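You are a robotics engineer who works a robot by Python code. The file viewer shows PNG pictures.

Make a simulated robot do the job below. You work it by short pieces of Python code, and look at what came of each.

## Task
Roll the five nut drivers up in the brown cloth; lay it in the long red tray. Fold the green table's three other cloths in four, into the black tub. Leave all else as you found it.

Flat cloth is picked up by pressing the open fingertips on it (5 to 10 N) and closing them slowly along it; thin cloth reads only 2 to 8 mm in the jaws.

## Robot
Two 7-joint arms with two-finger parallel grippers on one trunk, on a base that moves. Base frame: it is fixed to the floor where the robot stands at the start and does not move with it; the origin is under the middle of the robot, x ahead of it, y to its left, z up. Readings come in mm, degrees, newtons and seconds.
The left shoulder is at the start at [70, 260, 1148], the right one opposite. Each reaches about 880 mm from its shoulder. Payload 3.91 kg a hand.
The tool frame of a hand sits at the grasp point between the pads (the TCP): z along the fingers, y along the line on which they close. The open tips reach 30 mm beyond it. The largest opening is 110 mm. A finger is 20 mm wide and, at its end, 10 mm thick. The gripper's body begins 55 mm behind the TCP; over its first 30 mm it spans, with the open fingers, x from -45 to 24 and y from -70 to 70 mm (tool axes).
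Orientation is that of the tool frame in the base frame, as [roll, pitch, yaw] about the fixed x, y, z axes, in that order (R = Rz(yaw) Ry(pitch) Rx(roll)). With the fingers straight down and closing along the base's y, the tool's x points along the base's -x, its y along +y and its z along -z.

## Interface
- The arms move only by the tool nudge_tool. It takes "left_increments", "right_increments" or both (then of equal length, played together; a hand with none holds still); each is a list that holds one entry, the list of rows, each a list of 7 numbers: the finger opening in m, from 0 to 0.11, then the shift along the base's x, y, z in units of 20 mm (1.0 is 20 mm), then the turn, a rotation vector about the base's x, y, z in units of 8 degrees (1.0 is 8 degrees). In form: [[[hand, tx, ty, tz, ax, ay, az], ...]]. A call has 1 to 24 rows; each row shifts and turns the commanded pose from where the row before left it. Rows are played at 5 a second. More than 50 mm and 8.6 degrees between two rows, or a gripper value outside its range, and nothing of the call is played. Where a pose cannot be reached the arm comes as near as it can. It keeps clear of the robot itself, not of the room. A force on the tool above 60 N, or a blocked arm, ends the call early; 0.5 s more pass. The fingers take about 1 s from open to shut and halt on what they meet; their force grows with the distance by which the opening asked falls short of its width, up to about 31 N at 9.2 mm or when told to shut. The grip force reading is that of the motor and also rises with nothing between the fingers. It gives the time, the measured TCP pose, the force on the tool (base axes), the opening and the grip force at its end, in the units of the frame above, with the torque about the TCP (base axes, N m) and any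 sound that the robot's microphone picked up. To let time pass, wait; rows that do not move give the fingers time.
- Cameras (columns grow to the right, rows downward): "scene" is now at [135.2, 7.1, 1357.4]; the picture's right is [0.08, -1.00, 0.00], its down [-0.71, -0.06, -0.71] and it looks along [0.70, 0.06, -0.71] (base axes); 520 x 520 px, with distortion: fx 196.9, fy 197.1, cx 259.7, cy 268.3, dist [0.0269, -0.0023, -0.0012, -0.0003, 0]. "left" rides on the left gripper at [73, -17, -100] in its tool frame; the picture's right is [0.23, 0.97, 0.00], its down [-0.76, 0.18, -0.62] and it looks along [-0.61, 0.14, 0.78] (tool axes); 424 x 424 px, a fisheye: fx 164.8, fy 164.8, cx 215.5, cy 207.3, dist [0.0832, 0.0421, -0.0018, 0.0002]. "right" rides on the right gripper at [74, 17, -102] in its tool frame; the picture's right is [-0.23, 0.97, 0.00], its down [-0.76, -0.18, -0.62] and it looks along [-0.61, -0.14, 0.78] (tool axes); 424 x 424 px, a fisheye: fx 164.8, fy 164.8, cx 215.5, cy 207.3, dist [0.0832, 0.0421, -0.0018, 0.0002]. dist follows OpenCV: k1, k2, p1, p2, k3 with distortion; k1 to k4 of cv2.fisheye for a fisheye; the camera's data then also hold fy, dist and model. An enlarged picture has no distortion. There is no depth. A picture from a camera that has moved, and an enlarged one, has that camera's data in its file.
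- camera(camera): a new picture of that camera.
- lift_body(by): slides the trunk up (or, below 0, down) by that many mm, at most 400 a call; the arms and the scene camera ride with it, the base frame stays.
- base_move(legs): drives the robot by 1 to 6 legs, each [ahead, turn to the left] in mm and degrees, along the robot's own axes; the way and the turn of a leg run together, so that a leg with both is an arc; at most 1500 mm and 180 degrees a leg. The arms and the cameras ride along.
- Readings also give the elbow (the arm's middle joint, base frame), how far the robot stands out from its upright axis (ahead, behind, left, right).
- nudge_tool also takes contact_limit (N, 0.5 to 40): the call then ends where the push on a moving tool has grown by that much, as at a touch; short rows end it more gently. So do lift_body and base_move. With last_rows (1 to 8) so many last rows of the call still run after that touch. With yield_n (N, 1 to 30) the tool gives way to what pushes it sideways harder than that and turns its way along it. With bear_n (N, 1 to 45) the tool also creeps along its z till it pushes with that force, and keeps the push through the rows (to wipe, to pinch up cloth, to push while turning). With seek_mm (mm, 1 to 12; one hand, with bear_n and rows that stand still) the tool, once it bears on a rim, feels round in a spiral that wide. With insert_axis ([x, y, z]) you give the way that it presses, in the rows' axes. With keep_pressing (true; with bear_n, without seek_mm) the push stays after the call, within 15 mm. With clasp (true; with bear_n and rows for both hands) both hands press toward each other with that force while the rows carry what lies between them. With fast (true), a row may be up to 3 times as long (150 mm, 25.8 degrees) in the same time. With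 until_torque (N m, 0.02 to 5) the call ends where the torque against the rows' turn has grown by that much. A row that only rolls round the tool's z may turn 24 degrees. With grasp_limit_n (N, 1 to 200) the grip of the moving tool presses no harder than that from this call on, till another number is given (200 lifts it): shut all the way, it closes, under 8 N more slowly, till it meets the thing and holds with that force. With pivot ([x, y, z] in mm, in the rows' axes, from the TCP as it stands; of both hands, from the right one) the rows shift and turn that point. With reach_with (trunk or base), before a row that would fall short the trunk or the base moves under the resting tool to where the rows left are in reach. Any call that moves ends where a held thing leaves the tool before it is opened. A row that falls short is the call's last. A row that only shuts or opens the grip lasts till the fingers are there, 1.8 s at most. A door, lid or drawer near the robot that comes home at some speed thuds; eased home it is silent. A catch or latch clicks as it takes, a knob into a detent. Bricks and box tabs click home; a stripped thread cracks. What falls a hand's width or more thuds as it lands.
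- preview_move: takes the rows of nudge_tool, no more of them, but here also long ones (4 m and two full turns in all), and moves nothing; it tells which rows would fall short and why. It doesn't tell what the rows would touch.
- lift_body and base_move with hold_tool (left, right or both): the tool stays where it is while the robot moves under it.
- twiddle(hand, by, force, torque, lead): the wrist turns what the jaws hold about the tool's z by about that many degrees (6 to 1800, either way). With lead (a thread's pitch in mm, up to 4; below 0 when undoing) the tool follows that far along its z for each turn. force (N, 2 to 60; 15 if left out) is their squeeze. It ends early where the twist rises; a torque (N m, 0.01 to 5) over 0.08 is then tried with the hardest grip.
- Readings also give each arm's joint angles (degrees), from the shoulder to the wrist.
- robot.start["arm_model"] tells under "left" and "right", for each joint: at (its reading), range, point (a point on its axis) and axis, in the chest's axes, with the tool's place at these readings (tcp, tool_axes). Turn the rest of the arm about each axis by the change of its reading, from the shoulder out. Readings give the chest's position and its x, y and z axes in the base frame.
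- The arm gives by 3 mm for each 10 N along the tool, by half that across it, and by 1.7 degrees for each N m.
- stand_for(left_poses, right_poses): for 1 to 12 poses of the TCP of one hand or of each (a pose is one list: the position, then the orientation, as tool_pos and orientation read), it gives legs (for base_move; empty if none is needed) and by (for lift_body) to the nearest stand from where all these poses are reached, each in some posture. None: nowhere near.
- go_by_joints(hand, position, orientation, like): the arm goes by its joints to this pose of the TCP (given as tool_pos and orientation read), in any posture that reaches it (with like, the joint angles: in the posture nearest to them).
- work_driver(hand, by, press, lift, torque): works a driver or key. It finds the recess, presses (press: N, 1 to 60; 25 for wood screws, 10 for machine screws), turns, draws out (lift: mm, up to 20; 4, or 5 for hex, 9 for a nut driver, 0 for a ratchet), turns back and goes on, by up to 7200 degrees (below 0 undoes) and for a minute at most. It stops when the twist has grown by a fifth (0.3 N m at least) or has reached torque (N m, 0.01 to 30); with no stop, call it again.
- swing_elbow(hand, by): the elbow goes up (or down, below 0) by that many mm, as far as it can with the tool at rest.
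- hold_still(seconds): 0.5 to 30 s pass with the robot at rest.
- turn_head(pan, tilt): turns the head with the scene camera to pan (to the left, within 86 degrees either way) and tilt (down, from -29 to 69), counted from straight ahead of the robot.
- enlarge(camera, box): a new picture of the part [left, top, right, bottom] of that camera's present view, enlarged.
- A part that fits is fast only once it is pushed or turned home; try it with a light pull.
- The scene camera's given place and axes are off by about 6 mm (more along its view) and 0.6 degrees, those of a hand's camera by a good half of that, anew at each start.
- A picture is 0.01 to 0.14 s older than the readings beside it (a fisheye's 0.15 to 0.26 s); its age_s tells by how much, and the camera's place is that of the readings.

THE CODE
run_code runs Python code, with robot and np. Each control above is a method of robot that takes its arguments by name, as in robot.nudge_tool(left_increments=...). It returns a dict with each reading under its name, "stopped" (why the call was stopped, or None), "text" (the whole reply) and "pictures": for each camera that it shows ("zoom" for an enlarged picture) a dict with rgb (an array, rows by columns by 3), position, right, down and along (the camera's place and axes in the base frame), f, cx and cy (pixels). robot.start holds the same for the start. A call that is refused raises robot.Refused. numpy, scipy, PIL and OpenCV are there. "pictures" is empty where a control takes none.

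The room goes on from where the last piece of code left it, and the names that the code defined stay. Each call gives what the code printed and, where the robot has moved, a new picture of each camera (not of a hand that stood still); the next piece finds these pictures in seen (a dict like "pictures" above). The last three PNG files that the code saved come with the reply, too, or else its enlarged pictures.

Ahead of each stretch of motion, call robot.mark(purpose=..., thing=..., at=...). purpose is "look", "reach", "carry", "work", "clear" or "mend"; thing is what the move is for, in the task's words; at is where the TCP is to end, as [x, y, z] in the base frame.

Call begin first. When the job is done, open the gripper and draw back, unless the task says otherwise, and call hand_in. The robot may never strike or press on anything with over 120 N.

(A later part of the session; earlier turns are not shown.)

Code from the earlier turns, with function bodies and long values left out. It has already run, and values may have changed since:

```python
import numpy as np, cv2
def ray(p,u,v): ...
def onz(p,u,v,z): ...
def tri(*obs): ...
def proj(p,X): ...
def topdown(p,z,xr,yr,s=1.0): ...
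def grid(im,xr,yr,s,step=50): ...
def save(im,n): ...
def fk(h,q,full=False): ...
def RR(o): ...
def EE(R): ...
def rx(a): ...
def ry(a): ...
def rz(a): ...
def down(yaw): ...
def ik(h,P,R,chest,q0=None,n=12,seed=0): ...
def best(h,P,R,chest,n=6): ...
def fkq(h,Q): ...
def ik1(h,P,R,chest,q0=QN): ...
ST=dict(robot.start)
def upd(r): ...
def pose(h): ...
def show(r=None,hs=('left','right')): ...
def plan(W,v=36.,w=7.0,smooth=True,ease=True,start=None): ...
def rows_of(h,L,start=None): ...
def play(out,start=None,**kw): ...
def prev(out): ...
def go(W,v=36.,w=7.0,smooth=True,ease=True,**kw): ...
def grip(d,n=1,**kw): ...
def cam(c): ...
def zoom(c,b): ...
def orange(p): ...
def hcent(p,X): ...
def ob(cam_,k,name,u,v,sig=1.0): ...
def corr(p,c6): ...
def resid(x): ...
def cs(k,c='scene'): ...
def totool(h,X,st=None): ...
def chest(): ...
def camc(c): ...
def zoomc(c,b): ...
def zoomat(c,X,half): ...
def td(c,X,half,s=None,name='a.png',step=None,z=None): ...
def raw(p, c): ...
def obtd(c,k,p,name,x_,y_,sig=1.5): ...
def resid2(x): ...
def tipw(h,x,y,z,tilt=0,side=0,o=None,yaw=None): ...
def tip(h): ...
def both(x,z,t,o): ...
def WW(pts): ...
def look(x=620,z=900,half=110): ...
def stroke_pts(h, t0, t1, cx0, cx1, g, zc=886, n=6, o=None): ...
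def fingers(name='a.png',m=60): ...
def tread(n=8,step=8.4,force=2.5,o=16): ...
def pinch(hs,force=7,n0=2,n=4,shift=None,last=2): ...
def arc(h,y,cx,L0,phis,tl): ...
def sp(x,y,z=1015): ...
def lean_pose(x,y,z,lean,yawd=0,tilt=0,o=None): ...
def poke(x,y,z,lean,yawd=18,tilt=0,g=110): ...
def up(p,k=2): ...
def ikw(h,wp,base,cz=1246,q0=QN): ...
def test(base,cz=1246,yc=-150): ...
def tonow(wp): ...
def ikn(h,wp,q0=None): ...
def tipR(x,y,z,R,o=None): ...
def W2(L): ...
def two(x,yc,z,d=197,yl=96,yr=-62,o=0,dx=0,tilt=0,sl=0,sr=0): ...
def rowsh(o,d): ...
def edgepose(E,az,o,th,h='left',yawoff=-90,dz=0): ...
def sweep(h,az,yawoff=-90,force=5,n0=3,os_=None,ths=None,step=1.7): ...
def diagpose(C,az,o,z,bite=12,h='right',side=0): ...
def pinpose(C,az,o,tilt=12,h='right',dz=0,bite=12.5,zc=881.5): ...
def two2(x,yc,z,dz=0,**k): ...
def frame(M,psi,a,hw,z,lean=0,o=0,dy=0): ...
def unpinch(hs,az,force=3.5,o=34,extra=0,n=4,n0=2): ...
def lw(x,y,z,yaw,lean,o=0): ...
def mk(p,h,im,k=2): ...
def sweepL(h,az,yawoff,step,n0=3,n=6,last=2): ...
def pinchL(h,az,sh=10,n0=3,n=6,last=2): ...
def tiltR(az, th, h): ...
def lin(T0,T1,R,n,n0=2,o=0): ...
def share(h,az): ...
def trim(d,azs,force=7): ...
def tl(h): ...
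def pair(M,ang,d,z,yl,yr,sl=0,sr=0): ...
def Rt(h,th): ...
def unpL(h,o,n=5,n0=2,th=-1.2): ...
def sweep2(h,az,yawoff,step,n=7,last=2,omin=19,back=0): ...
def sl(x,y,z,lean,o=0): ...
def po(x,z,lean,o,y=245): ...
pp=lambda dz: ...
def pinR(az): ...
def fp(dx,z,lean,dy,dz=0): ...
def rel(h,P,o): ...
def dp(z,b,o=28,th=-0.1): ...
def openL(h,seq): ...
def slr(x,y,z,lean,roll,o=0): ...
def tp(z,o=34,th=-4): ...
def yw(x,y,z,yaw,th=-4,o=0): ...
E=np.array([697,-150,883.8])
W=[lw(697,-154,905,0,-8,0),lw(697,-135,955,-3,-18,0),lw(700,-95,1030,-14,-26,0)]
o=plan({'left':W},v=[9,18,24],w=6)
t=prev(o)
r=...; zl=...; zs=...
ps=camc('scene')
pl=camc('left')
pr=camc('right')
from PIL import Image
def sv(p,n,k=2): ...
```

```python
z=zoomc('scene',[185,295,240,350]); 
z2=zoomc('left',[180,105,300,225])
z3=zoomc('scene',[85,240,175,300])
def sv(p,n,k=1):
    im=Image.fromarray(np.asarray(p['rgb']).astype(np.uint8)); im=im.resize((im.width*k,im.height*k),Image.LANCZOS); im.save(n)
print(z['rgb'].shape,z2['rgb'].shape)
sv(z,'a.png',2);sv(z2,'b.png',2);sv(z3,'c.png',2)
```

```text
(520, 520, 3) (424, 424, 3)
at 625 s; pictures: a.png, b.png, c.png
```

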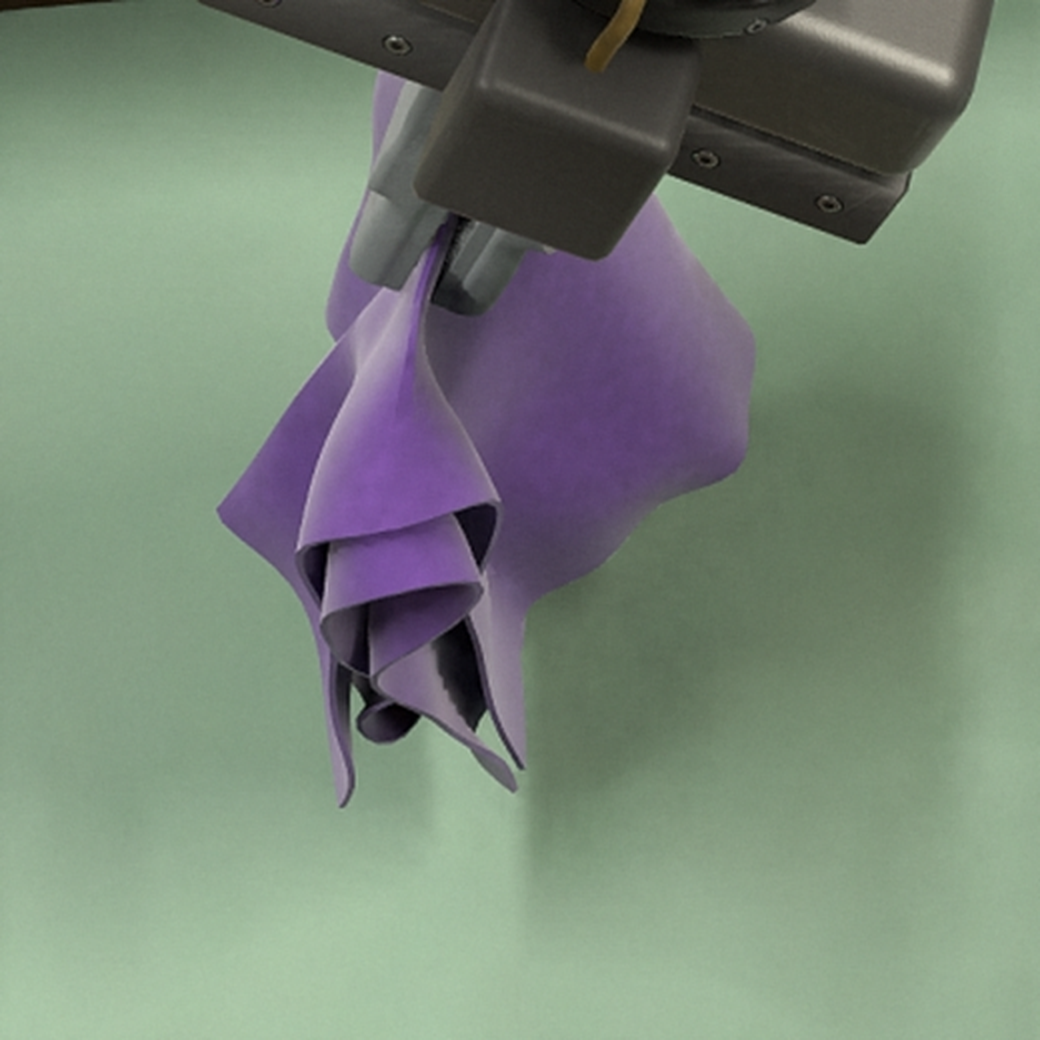

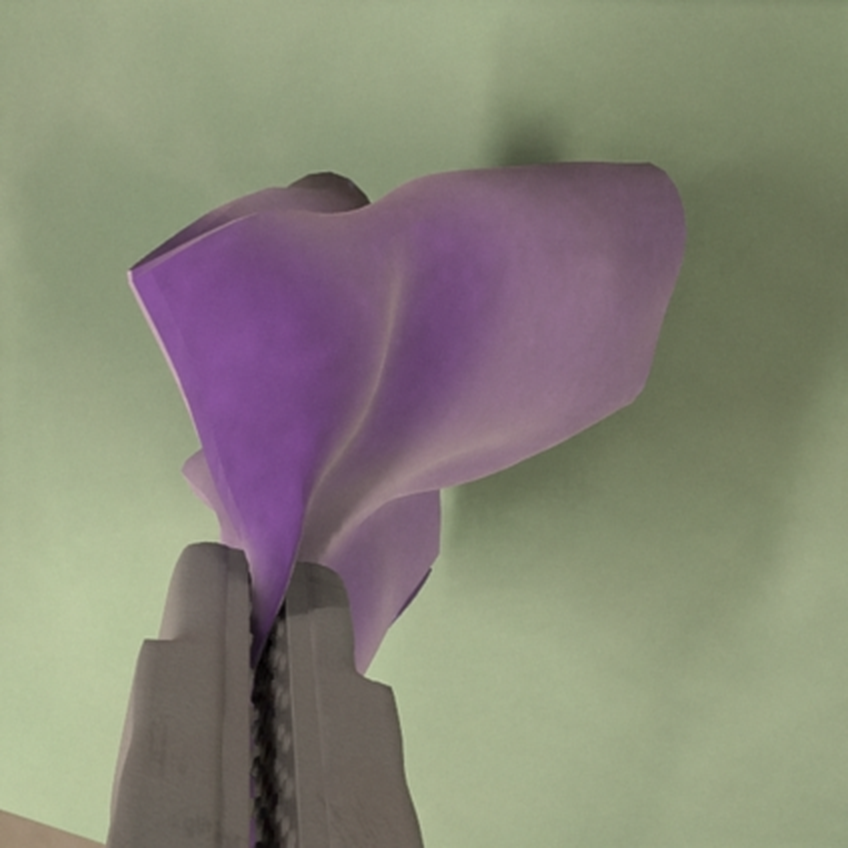

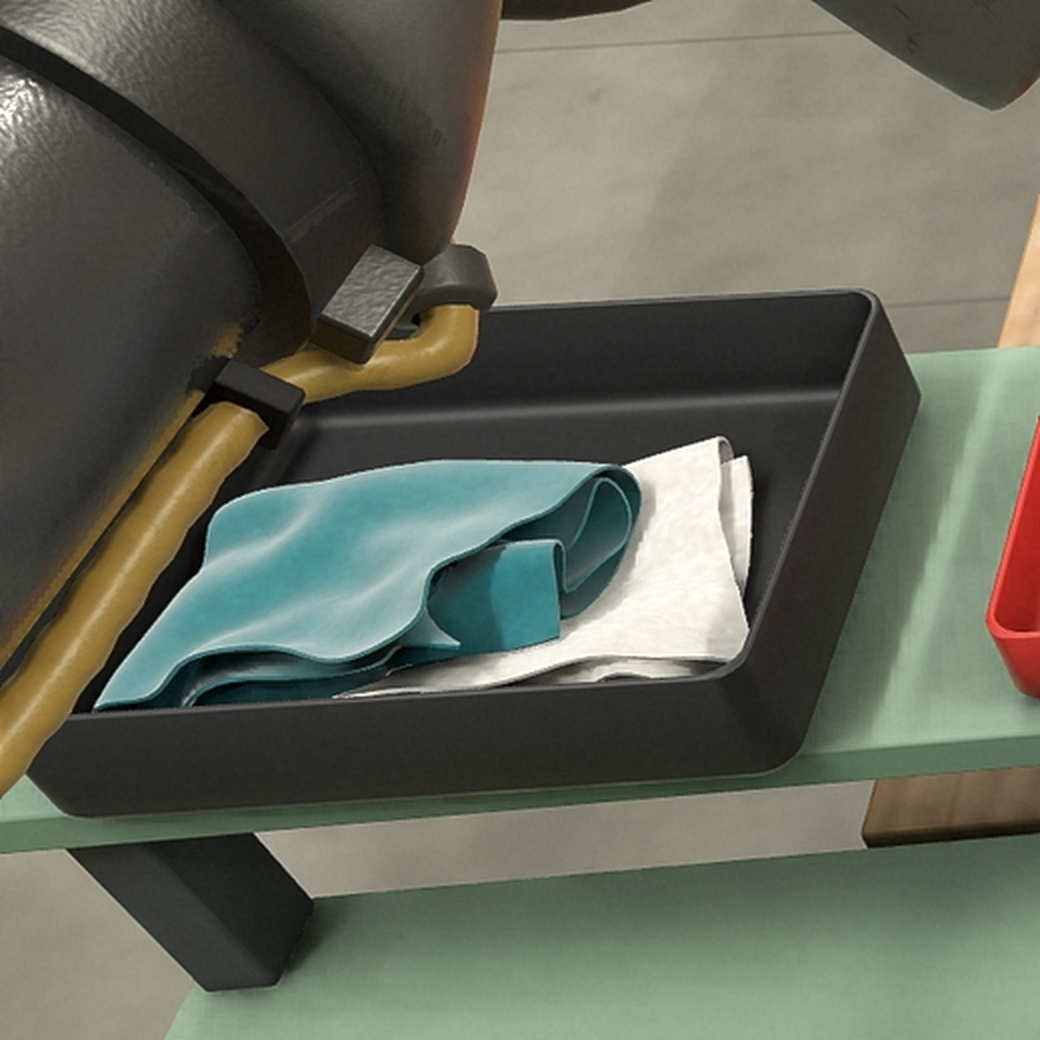

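```python
def ray(p,u,v):
    d=np.array(p['along'])+np.array(p['right'])*(u-p['cx'])/p['f']+np.array(p['down'])*(v-p['cy'])/p['f']
    return np.array(p['position'],float),d/np.linalg.norm(d)
def t2(a,b):
    (o1,d1),(o2,d2)=a,b
    A=np.array([d1,-d2]).T; s=np.linalg.lstsq(A,o2-o1,rcond=None)[0]
    P1=o1+s[0]*d1;P2=o2+s[1]*d2
    return ((P1+P2)/2).round(0),round(float(np.linalg.norm(P1-P2)),1)
S={'s1':(740,470),'s2':(755,345),'s3':(218,512),'s4':(330,320),'s5':(378,75),'s6':(655,195),'s7':(527,600),'s8':(522,768),'s9':(343,805),'s10':(498,502),'s11':(515,790)}
L={'l1':(640,400),'l2':(680,195),'l3':(130,270),'l4':(185,465),'l5':(330,175),'l6':(440,550),'l7':(432,570),'l8':(655,165),'l9':(440,490),'l10':(260,215),'l11':(370,205)}
for k,(u,v) in S.items():
    res=[]
    for m,(a,b) in L.items():
        P,e=t2(ray(z,u/2,v/2),ray(z2,a/2,b/2))
        if e<7 and 870<P[2]<1040: res.append((m,P.tolist(),e))
    print(k,res)
print(tip('left'))
```

```text
s1 [('l1', [713.0, -137.0, 921.0], 2.4)]
s2 [('l1', [721.0, -142.0, 953.0], 2.0), ('l2', [752.0, -137.0, 905.0], 1.2)]
s3 [('l4', [695.0, -44.0, 956.0], 1.5), ('l10', [741.0, -25.0, 879.0], 4.9)]
s4 [('l4', [709.0, -69.0, 996.0], 3.7), ('l10', [746.0, -57.0, 940.0], 1.6)]
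s5 []
s6 []
s7 [('l6', [679.0, -101.0, 940.0], 5.0), ('l7', [676.0, -102.0, 945.0], 4.1), ('l9', [688.0, -97.0, 924.0], 2.2)]
s8 [('l6', [664.0, -94.0, 903.0], 2.5), ('l7', [661.0, -94.0, 910.0], 1.4), ('l9', [674.0, -89.0, 884.0], 0.8)]
s9 []
s10 []
s11 [('l6', [662.0, -92.0, 898.0], 3.3), ('l7', [659.0, -93.0, 905.0], 2.2), ('l9', [672.0, -87.0, 879.0], 0.0)]
[ 699.7  -93.2 1028.9]
at 625 s; pictures: none, as the robot has not moved
```

```python
T=tip('left')
for k,(u,v) in {'topnear':(343,805),'lownear_outer':(522,768),'lownear_inner':(515,790),'s3':(218,512),'loop_outer':(400,530),'loop_inner':(400,590),'tuck':(385,735)}.items():
    o,d=ray(z,u/2,v/2)
    out=[]
    for zz in (990,970,950,930,915,900,885):
        P=o+d*(zz-o[2])/d[2]; out.append((P.round(0).astype(int).tolist(),int(np.linalg.norm(P-T))))
    print(k,out)
for k,(u,v) in L.items():
    o,d=ray(z2,u/2,v/2)
    out=[]
    for zz in (970,950,930,915,900):
        P=o+d*(zz-o[2])/d[2]; out.append((P.round(0).astype(int).tolist(),int(np.linalg.norm(P-T))))
    print(k,out)
za=zoomc('scene',[196,312,222,340]); sv(za,'a.png',2)
zb=zoomc('left',[190,115,250,200]); sv(zb,'b.png',2)
```

```text
topnear [([617, -78, 990], 92), ([627, -74, 970], 95), ([638, -70, 950], 103), ([648, -65, 930], 115), ([655, -62, 915], 126), ([663, -58, 900], 138), ([670, -55, 885], 151)]
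lownear_outer [([620, -108, 990], 89), ([631, -104, 970], 91), ([641, -101, 950], 98), ([651, -97, 930], 110), ([659, -95, 915], 121), ([666, -92, 900], 133), ([674, -89, 885], 146)]
lownear_inner [([617, -107, 990], 92), ([627, -103, 970], 94), ([637, -100, 950], 101), ([647, -96, 930], 112), ([654, -93, 915], 122), ([662, -91, 900], 134), ([669, -88, 885], 147)]
s3 [([675, -53, 990], 61), ([687, -47, 970], 75), ([699, -42, 950], 94), ([711, -37, 930], 114), ([720, -33, 915], 130), ([729, -29, 900], 147), ([738, -25, 885], 163)]
loop_outer [([668, -85, 990], 51), ([679, -81, 970], 63), ([691, -76, 950], 81), ([703, -72, 930], 101), ([712, -69, 915], 117), ([720, -66, 900], 133), ([729, -62, 885], 150)]
loop_inner [([656, -86, 990], 59), ([667, -81, 970], 68), ([679, -77, 950], 83), ([690, -73, 930], 101), ([699, -70, 915], 116), ([707, -66, 900], 131), ([716, -63, 885], 147)]
tuck [([629, -85, 990], 81), ([640, -80, 970], 85), ([650, -76, 950], 94), ([660, -72, 930], 108), ([668, -69, 915], 120), ([676, -65, 900], 133), ([684, -62, 885], 148)]
l1 [([725, -142, 970], 80), ([720, -141, 950], 94), ([716, -139, 930], 110), ([712, -138, 915], 123), ([709, -137, 900], 136)]
l2 [([756, -141, 970], 94), ([755, -140, 950], 106), ([753, -138, 930], 121), ([752, -137, 915], 132), ([751, -136, 900], 145)]
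l3 [([738, -41, 970], 87), ([735, -29, 950], 107), ([732, -17, 930], 128), ([729, -8, 915], 145), ([727, 1, 900], 162)]
l4 [([700, -53, 970], 71), ([693, -42, 950], 94), ([686, -31, 930], 117), ([680, -23, 915], 135), ([675, -15, 900], 152)]
l5 [([757, -83, 970], 82), ([755, -75, 950], 98), ([754, -68, 930], 115), ([753, -62, 915], 129), ([752, -56, 900], 143)]
l6 [([692, -111, 970], 62), ([683, -106, 950], 81), ([675, -101, 930], 102), ([669, -98, 915], 118), ([663, -94, 900], 134)]
l7 [([687, -110, 970], 62), ([678, -105, 950], 82), ([670, -100, 930], 103), ([663, -96, 915], 119), ([657, -93, 900], 135)]
l8 [([760, -137, 970], 94), ([759, -135, 950], 107), ([758, -133, 930], 121), ([757, -131, 915], 133), ([757, -130, 900], 145)]
l9 [([704, -109, 970], 61), ([697, -104, 950], 79), ([690, -100, 930], 99), ([685, -96, 915], 114), ([680, -92, 900], 130)]
l10 [([750, -70, 970], 80), ([748, -61, 950], 97), ([745, -51, 930], 116), ([744, -45, 915], 131), ([742, -38, 900], 146)]
l11 [([752, -91, 970], 78), ([750, -84, 950], 94), ([749, -77, 930], 111), ([747, -72, 915], 125), ([746, -67, 900], 139)]
at 625 s; pictures: a.png, b.png
```

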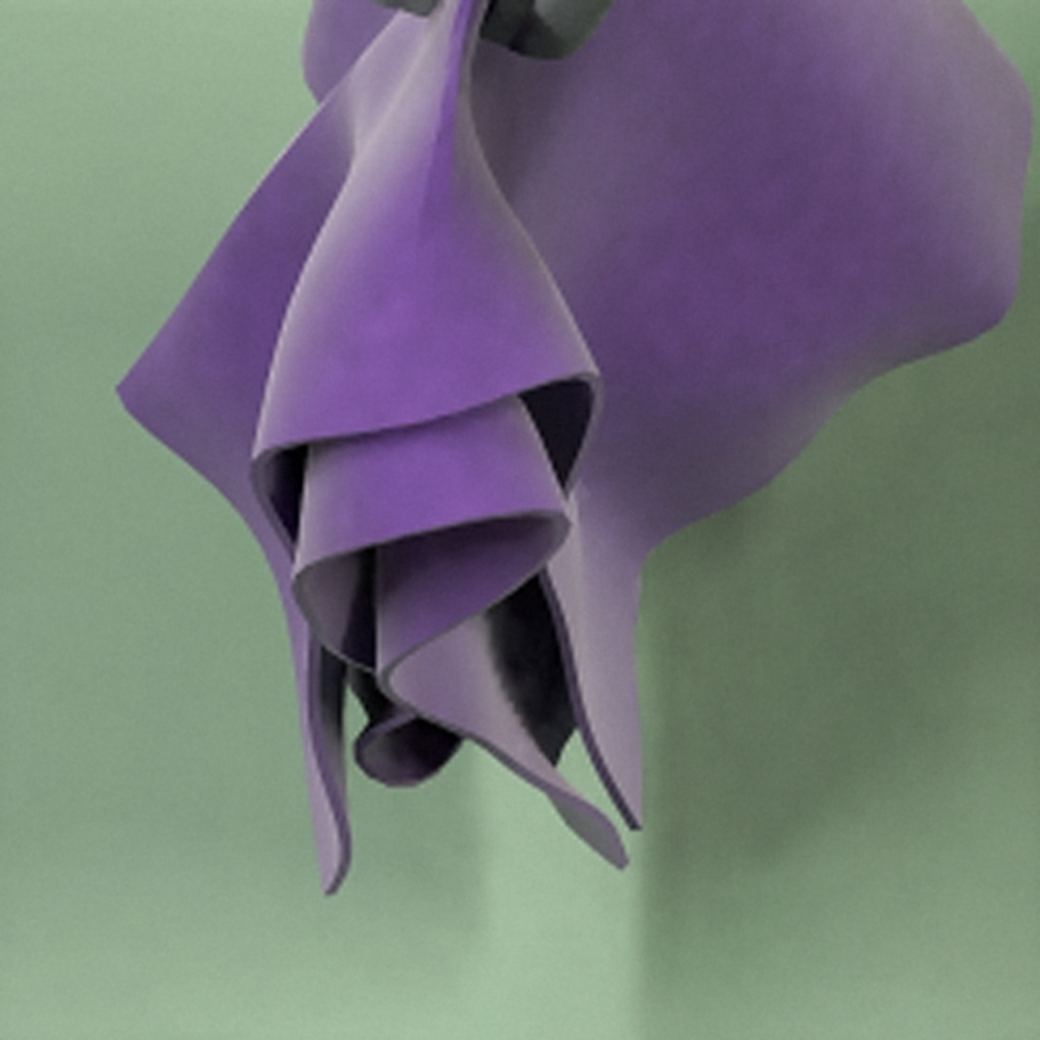

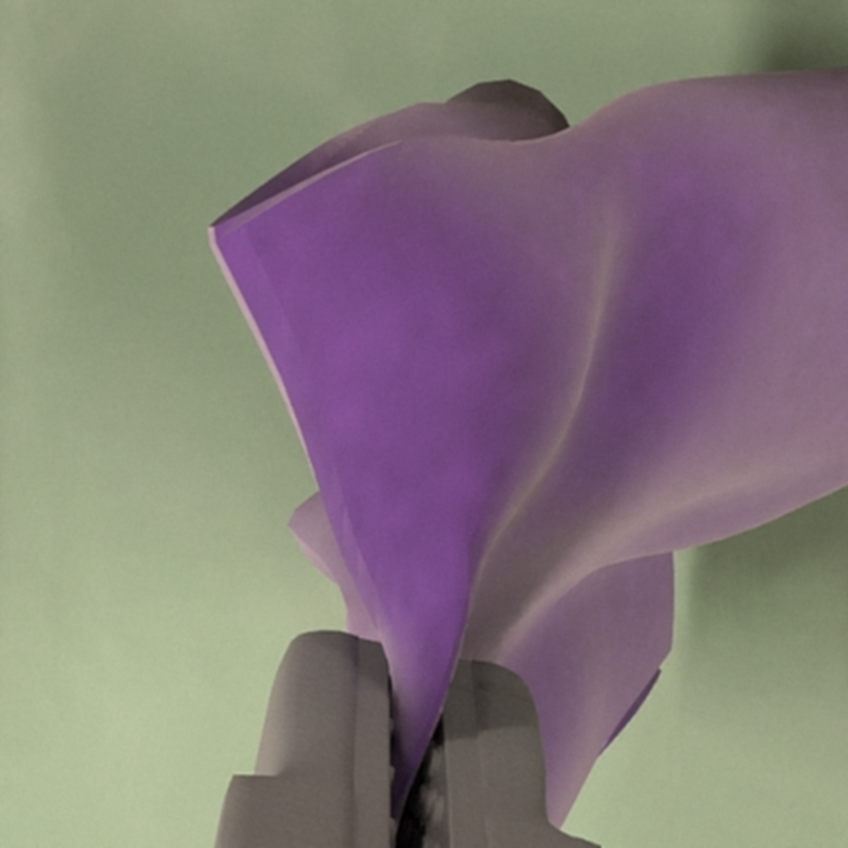

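```python
wps=[lw(725,-20,1130,-11,-24,0),lw(790,130,1205,-6,-20,0),lw(870,300,1205,-2,-18,0),lw(902,385,1175,0,-18,0),lw(902,385,1142,0,-20,0),
     lw(902,323,1130,0,-26,0),lw(902,280,1116,0,-30,0),lw(902,240,1092,0,-32,0),lw(902,205,1068,0,-32,0),lw(902,160,1042,0,-28,0)]
q=ST['left_joint angles']
for w in wps:
    r=ikn('left',w,q); print(np.round(w[0]), r)
    try:
        q=r[0]
    except Exception as e: pass
out=plan({'left':wps[:5]},v=32)
print(len(out['left']) if isinstance(out,dict) else type(out))
print(prev(out))
p=camc('scene')
for (u,v) in [(83,297),(92,291),(100,305)]:
    print(onz(p,u,v,999))
```

```text
[ 723.  -32. 1157.] (np.float64(0.00031399443146474257), np.float64(10.794537490266805), array([ 119.9,   12.4, -136.2,  108.8,  -69.9,   15.5,   -5.8]))
[ 789.  120. 1233.] (np.float64(0.0004270790978783689), np.float64(3.72401390018382), array([ 129.2,   31. , -143.3,   96.1,  -75.3,   19.4,  -34.3]))
[ 870.  291. 1234.] (np.float64(0.0009793533486584945), np.float64(2.8885606877327064), array([ 117.2,   37.2, -144.1,   50.7,  -80.8,   22.2,  -75.3]))
[ 902.  376. 1204.] (np.float64(0.01235133769128136), np.float64(7.999959895697058), array([  87.4,   42.1,  -15.5,   10. ,  -57. ,  -88.2, -151.8]))
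[ 902.  375. 1170.] (np.float64(0.0024621866656426602), np.float64(3.86917724840084), array([  87.1,   41.1,  -25.9,    5.9,  -58.4,  -78.3, -147.6]))
[ 902.  310. 1157.] (np.float64(0.005959997082688935), np.float64(4.789372249473672), array([  98.5,   29.2, -142.2,   25.6,  -78.4,   20.5,  -81.6]))
[ 902.  265. 1142.] (np.float64(0.0011892433447036786), np.float64(2.962549037150211), array([  98.8,   28.2, -135.7,   35.4,  -81. ,    9.6,  -72.3]))
[ 902.  224. 1117.] (np.float64(0.0010535102062749662), np.float64(3.0742691905557678), array([  96.7,   24.4, -136.1,   38.7,  -80.9,    8.5,  -64.9]))
[ 902.  189. 1093.] (np.float64(0.0015252252928522534), np.float64(3.2283417584805534), array([  94. ,   20.9, -135.4,   37.9,  -80.8,    8.6,  -61.3]))
[ 902.  146. 1068.] (np.float64(0.0016591280570668707), np.float64(3.628443818065705), array([  91.2,   18.2, -131.4,   35.9,  -80.4,    9.4,  -59.7]))
21
left hand would fall short: row 19 (row 19: joint 3, 5 at its end (1 is at the shoulder); short by 31.0 mm and 1.0 degrees; another posture of the arm reaches the last pose; with reach_with the robot looks for a place from which the rows are in reach)
[821.5 362.9 999. ]
[846.8 343.5 999. ]
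[777.6 287.3 999. ]
at 625 s; pictures: scene
```

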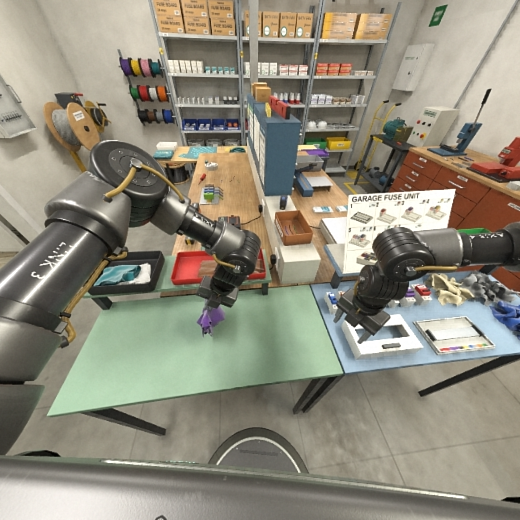

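```python
def lwp(x,y,z_,yaw,lean,pitch,o=0):
    w=lw(x,y,z_,yaw,lean,o); R=ry(-pitch)@w[1]
    return tipR(x,y,z_,R,o)
w=lwp(900,380,1150,0,-30,10); print(w[1][:,2], w[0])
for lean,pitch,X in [(-32,0,895),(-36,0,895),(-30,8,900),(-32,12,900)]:
    wps=[lwp(725,-20,1130,-11,-26,pitch*.2),lwp(790,130,1200,-6,lean+2,pitch*.5),lwp(865,295,1200,-2,lean,pitch),lwp(X,378,1170,0,lean,pitch),lwp(X,380,1140,0,lean,pitch)]
    out=plan({'left':wps},v=32)
    print(lean,pitch,X,len(out['left'])); print(prev(out))
```

```text
[ 0.2  0.5 -0.9] [ 895.5  365.  1175.6]
-32 0 895 20
every row is in reach
-36 0 895 20
every row is in reach
-30 8 900 21
every row is in reach
-32 12 900 20
every row is in reach
at 625 s; pictures: scene
```

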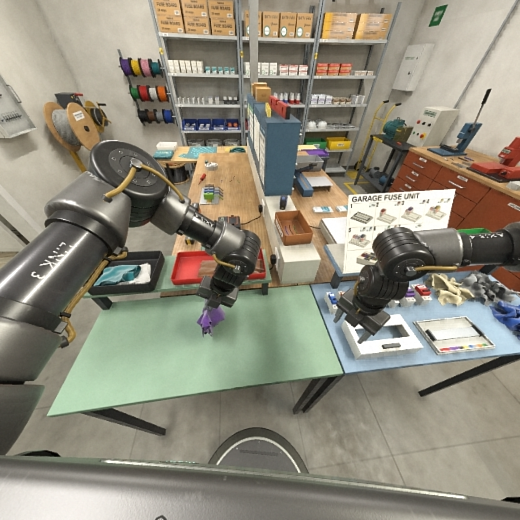

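```python
for lean,pitch,X in [(-33,4,900),(-33,7,902)]:
    wps=[lwp(725,-20,1130,-11,-27,pitch*.2),lwp(790,130,1200,-6,lean+2,pitch*.5),lwp(868,295,1198,-2,lean,pitch),lwp(X,376,1170,0,lean,pitch),lwp(X,378,1140,0,lean,pitch),
         lwp(X,323,1130,0,lean,pitch*.7),lwp(X,280,1116,0,lean,pitch*.4),lwp(X,240,1092,0,lean,0),lwp(X,205,1068,0,-31,0),lwp(X,160,1042,0,-26,0)]
    q=ST['left_joint angles']
    for w in wps:
        r=ikn('left',w,q); print(np.round(w[0]), round(float(r[0]),3), round(float(r[1]),1), r[2]); q=r[2]
print([ (j['range']) for j in (robot.start['arm_model']['left']['joints'] if 'joints' in robot.start['arm_model']['left'] else [])] or robot.start['arm_model']['left'])
```

```text
[ 722.  -33. 1157.] 0.0 9.5 [ 119.9    9.5 -137.5  108.7  -70.5   15.3   -3.9]
[ 787.  115. 1226.] 0.0 0.0 [ 127.5   23.4 -147.    98.9  -76.5   14.7  -26.3]
[ 866.  279. 1223.] 0.001 2.9 [ 118.1   36.3 -143.9   66.4  -81.1    4.8  -58. ]
[ 898.  360. 1195.] 0.005 2.9 [ 102.3   36.5 -129.2   30.   -81.1   -0.8  -84.8]
[ 898.  362. 1165.] 0.001 3.6 [  97.6   37.5 -120.9   27.7  -80.4   -7.1  -86.8]
[ 899.  307. 1155.] 0.001 3.0 [ 100.3   34.  -130.5   39.   -81.    -0.3  -73.3]
[ 899.  264. 1141.] 0.001 3.0 [ 100.    29.7 -134.6   42.2  -81.     4.   -66.7]
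[ 900.  224. 1117.] 0.001 2.9 [  97.    24.4 -136.5   40.1  -81.1    7.6  -63.6]
[ 900.  190. 1094.] 0.001 4.1 [  95.    21.9 -135.9   40.5  -79.9    9.4  -60. ]
[ 900.  147. 1069.] 0.001 6.4 [  93.3   19.8 -134.4   40.8  -77.6   12.6  -56.6]
[ 722.  -33. 1157.] 0.0 9.5 [ 119.9    9.5 -137.5  109.2  -70.5   14.7   -3.2]
[ 787.  115. 1226.] 0.0 0.1 [ 127.9   23.7 -146.9  100.4  -76.1   13.2  -24.5]
[ 864.  279. 1223.] 0.001 3.6 [ 119.3   38.4 -142.5   70.5  -80.4    1.2  -54.5]
[ 899.  360. 1195.] 0.004 4.6 [ 104.8   40.  -128.6   39.   -79.4   -4.2  -78.7]
[ 899.  362. 1165.] 0.001 4.8 [  99.5   41.4 -119.8   36.9  -79.2  -10.6  -80.9]
[ 900.  307. 1155.] 0.002 3.5 [ 101.    36.1 -128.2   42.9  -80.5   -3.7  -70.7]
[ 901.  264. 1141.] 0.001 3.5 [ 100.3   30.5 -133.7   43.9  -80.5    2.4  -65.3]
[ 902.  224. 1117.] 0.001 2.7 [  96.4   23.9 -136.3   38.4  -81.3    7.8  -64.7]
[ 902.  190. 1094.] 0.001 3.9 [  94.5   21.4 -135.8   38.8  -80.1    9.7  -61. ]
[ 902.  147. 1069.] 0.001 6.3 [  92.8   19.2 -134.5   39.2  -77.7   13.   -57.5]
{'at': [126.34, 30.63, -127.11, 92.52, -71.85, 30.0, 146.53], 'range': [[-66.0, 170.0], [-23.0, 147.0], [-147.0, 147.0], [2.0, 144.0], [-84.0, 84.0], [-115.0, 115.0], [-172.0, 172.0]], 'point': [[69.8, 187.7, 0.1], [69.8, 260.1, 0.1], [148.5, 317.9, 58.0], [353.3, 431.6, 185.5], [527.4, 282.1, 139.0], [559.8, 303.3, 71.8], [559.8, 303.1, 16.8]], 'axis': [[0.0, -1.0, -0.0001], [-0.5928, -0.0001, 0.8054], [-0.693, -0.5095, -0.5101], [0.2251, 0.5192, -0.8244], [-0.7225, -0.4788, -0.4988], [-0.5511, 0.8345, -0.0028], [-0.0004, 0.0031, 1.0]], 'slides': [False, False, False, False, False, False, False], 'tcp': [559.9, 302.7, -118.2], 'tool_axes': [[-1.0, 0.0005, -0.0004], [0.0005, 1.0, -0.0031], [0.0004, -0.0031, -1.0]]}
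at 625 s; pictures: none, as the robot has not moved
```

```python
X=901;lean=-33;pitch=6
wps=[lwp(722,-25,1130,-11,-27,1),lwp(785,125,1202,-6,-30,3),lwp(866,292,1200,-2,lean,pitch),lwp(X,374,1175,0,lean,pitch),lwp(X,378,1143,0,lean,pitch)]
out=plan({'left':wps},v=29)
print(len(out['left'])); print(prev(out))
robot.mark(purpose='carry',thing='purple cloth, into the black tub',at=[900,147,1069])
r=play(out); show(r,('left',))
print(tip('left'))
z=zoomat('scene',[900,340,1080],130); sv(z,'a.png',2)
z2=zoomat('left',[900,370,1060],120); sv(z2,'b.png',2)
```

```text
23
every row is in reach
  left pos [898.4, 361.4, 1167.3] ori [-146.5, -5.8, 0.0] F [-0.7, 0.1, 0.4] gap 3.6 grip 5.3 q [103, 38, -137, 40, -74, 2, -74]
  | left joints allow a turn about the tool's z of: [100.0, -260.0]
[ 900.9  378.  1142.4]
at 631 s; pictures: scene, left, a.png, b.png
```

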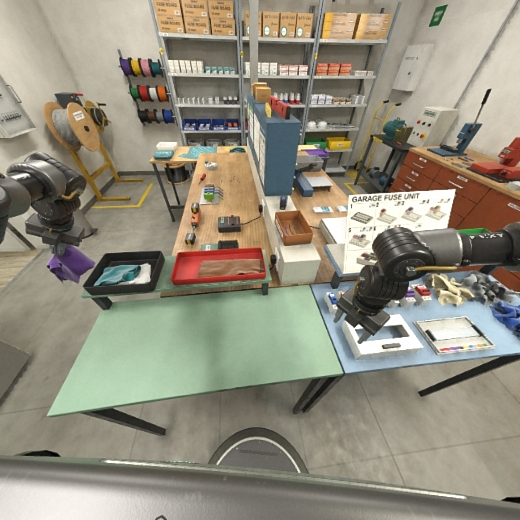

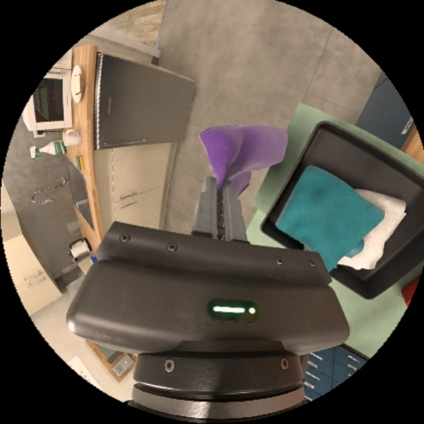

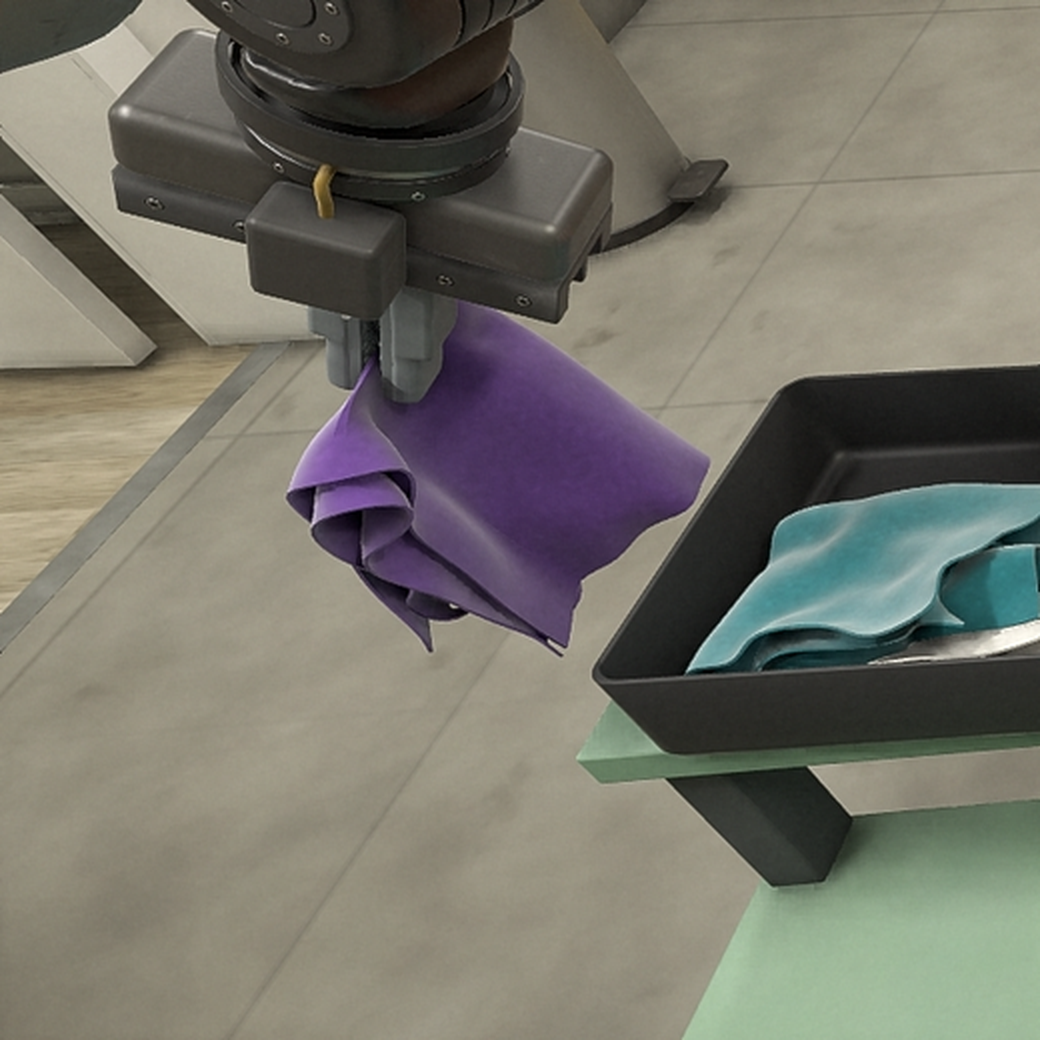

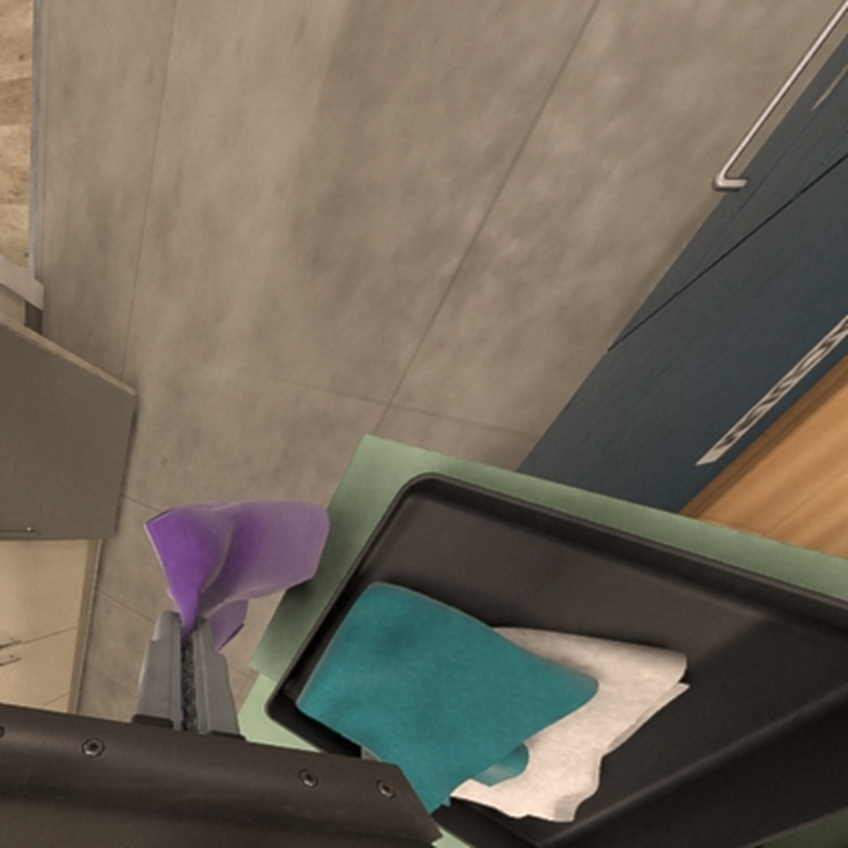

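```python
z2=zoomc('left',[190,110,310,230]); sv(z2,'b.png',2)
z2w=zoomat('left',[900,370,1060],120)
for n,(a,b) in {'farcorner':((708,465),(325,515)),'hem2':((695,503),(312,577)),'near':((567,645),(226,646)),'rimNL':((595,675),(268,712)),'rimFL':((790,383),(418,477)),'tealNL':((688,668),(299,700)),'tealFL':((778,522),(378,584)),'spinefar':((0,0),(148,523))}.items():
    print(n,t2(ray(z,a[0]/2,a[1]/2),ray(z2w,b[0]/2,b[1]/2)))
zs=zoomat('scene',[880,380,1070],70); sv(zs,'a.png',2)
```

```text
farcorner (array([ 969.,  354., 1029.]), 0.1)
hem2 (array([ 933.,  341., 1038.]), 1.9)
near (array([ 859.,  371., 1033.]), 17.5)
rimNL (array([ 827.,  323., 1049.]), 4.6)
rimFL (array([ 997.,  318., 1050.]), 3.0)
tealNL (array([ 842.,  306., 1032.]), 2.3)
tealFL (array([ 938.,  309., 1023.]), 13.7)
spinefar (array([ 941.,  377., 1261.]), 93.5)
at 631 s; pictures: b.png, a.png
```

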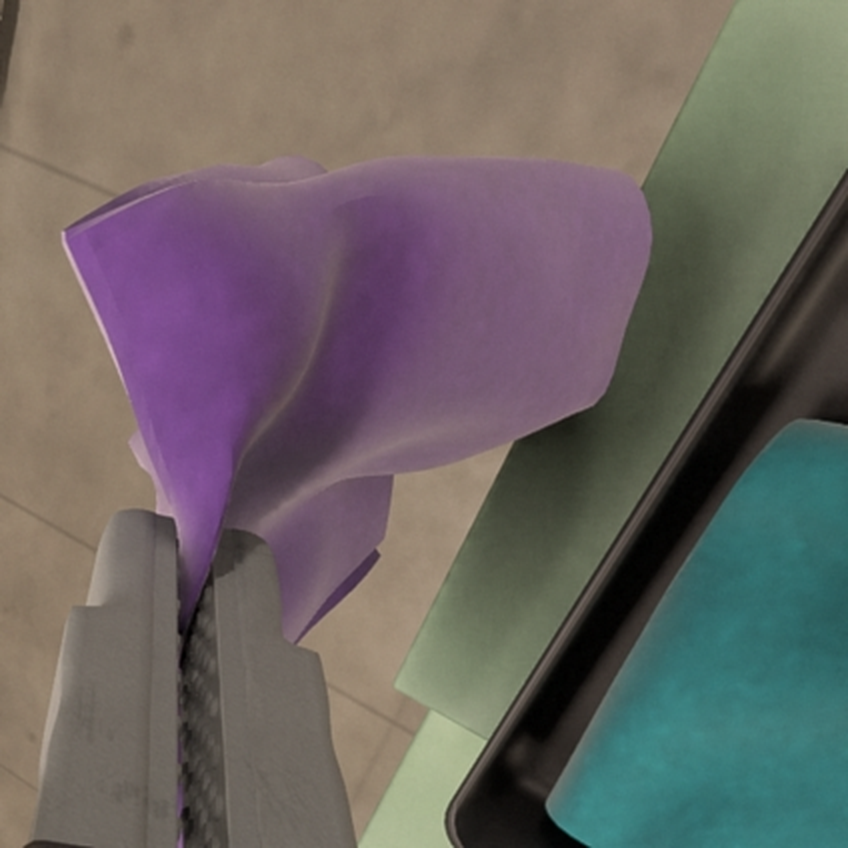

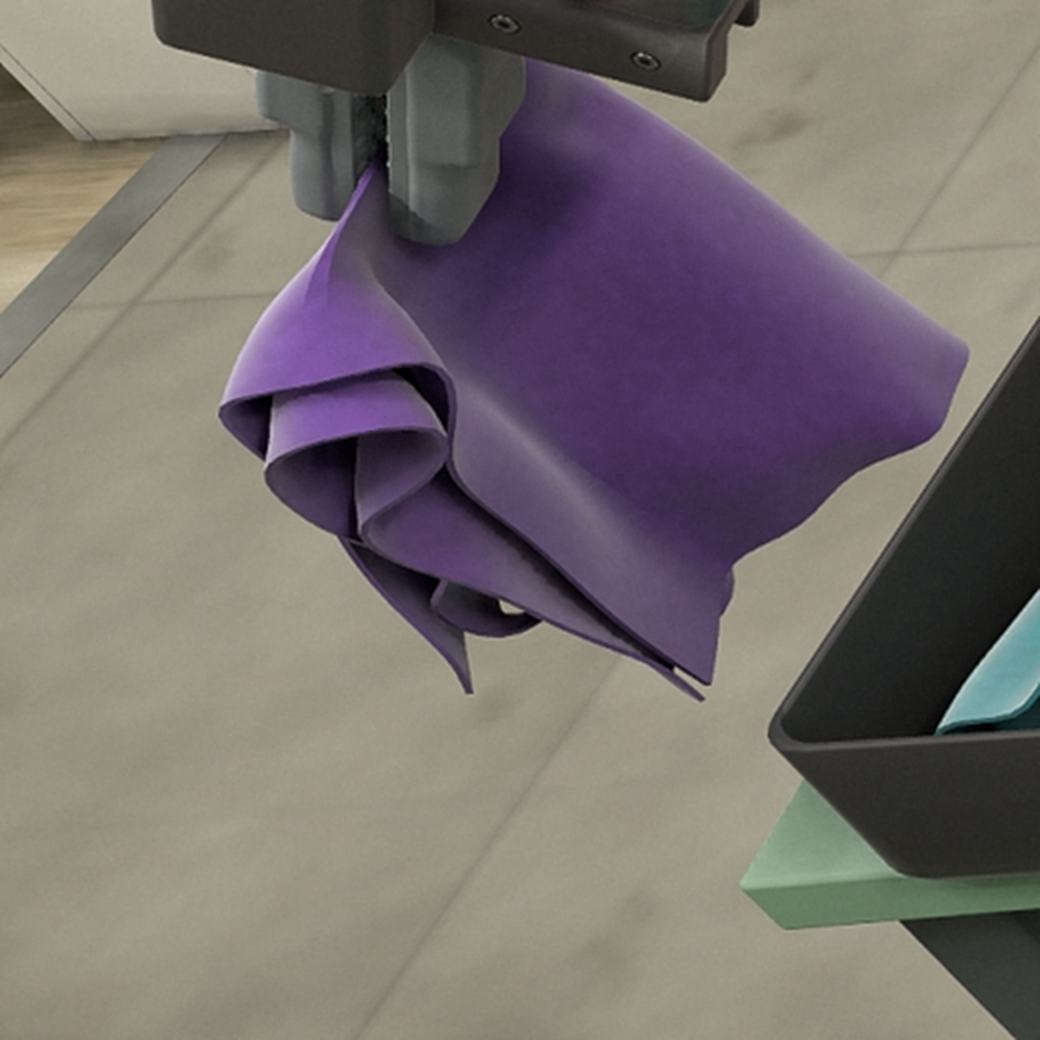

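```python
wps=[lwp(901,369,1125,0,-33,5),lwp(901,325,1119,0,-34,3.5),lwp(901,282,1107,0,-35,2),lwp(901,246,1088,0,-35,0)]
out=plan({'left':wps},v=14)
print(len(out['left'])); print(prev(out))
r=play(out); show(r,('left',))
print(tip('left'))
z=zoomat('scene',[900,290,1060],110); sv(z,'a.png',2)
z2=zoomc('left',[150,80,310,240]); sv(z2,'b.png',2)
```

```text
12
every row is in reach
  left pos [900.8, 228.9, 1112.2] ori [-145.6, 0.1, -0.2] F [-0.7, 0.5, 0.4] gap 3.6 grip 5.1 q [95, 24, -134, 37, -82, 4, -65]
  | left joints allow a turn about the tool's z of: [110.0, -240.0]
[ 900.8  245.8 1087.4]
at 634 s; pictures: scene, left, a.png, b.png
```

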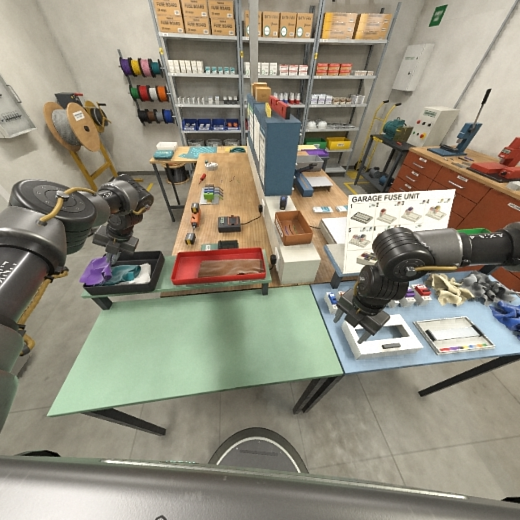

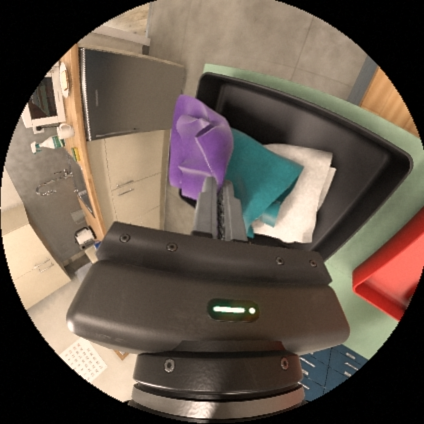

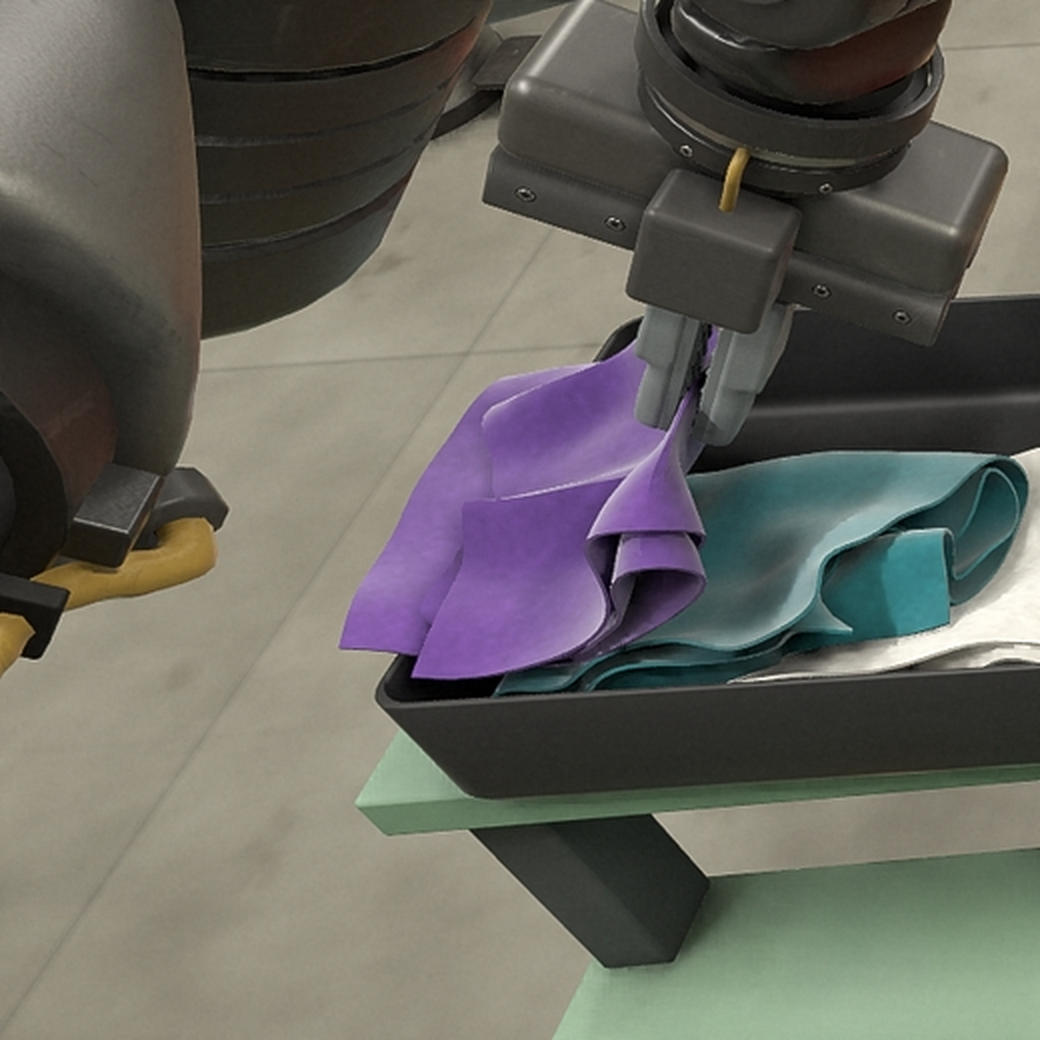

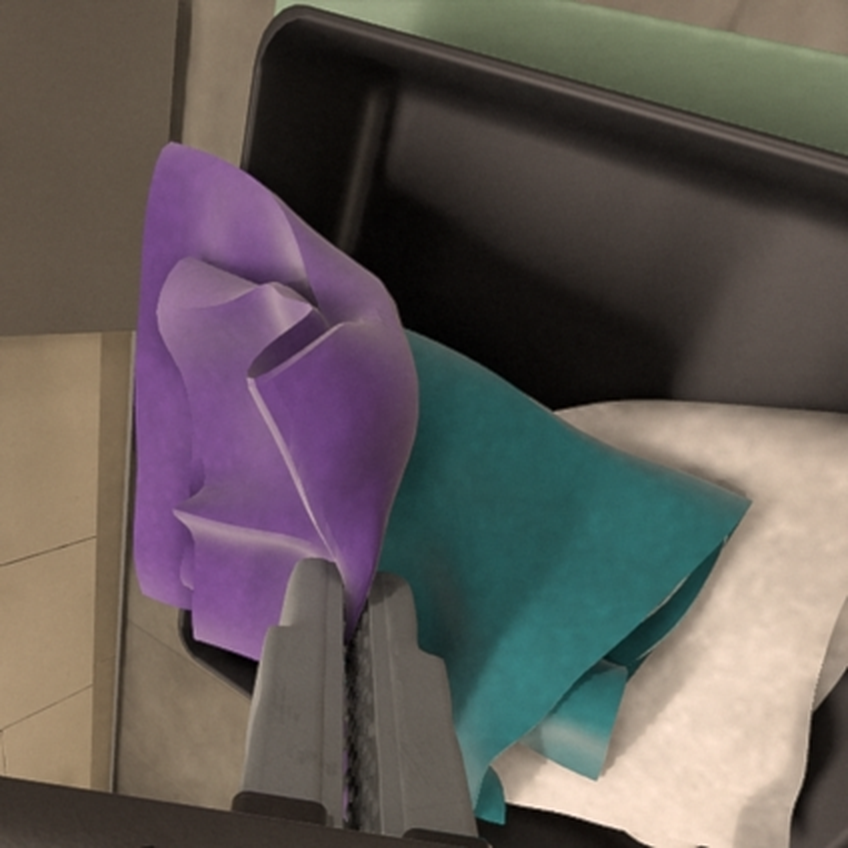

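```python
wps=[lwp(902,212,1070,0,-35,0),lwp(903,182,1056,0,-34,0),lwp(903,162,1048,0,-32,0)]
out=plan({'left':wps},v=12)
print(len(out['left'])); print(prev(out))
r=play(out); show(r,('left',))
print(tip('left'))
z=zoomat('scene',[900,230,1045],110); sv(z,'a.png',2)
z2=zoomc('left',[130,80,310,260]); sv(z2,'b.png',2)
```

```text
9
every row is in reach
  left pos [902.9, 145.9, 1073.4] ori [-147.7, 0.1, 0.2] F [-1.1, 0.8, 0.7] gap 3.8 grip 5.4 q [89, 15, -132, 31, -82, 7, -61]
  | left joints allow a turn about the tool's z of: [120.0, -230.0]
[ 902.8  161.9 1048. ]
at 636 s; pictures: scene, left, a.png, b.png
```

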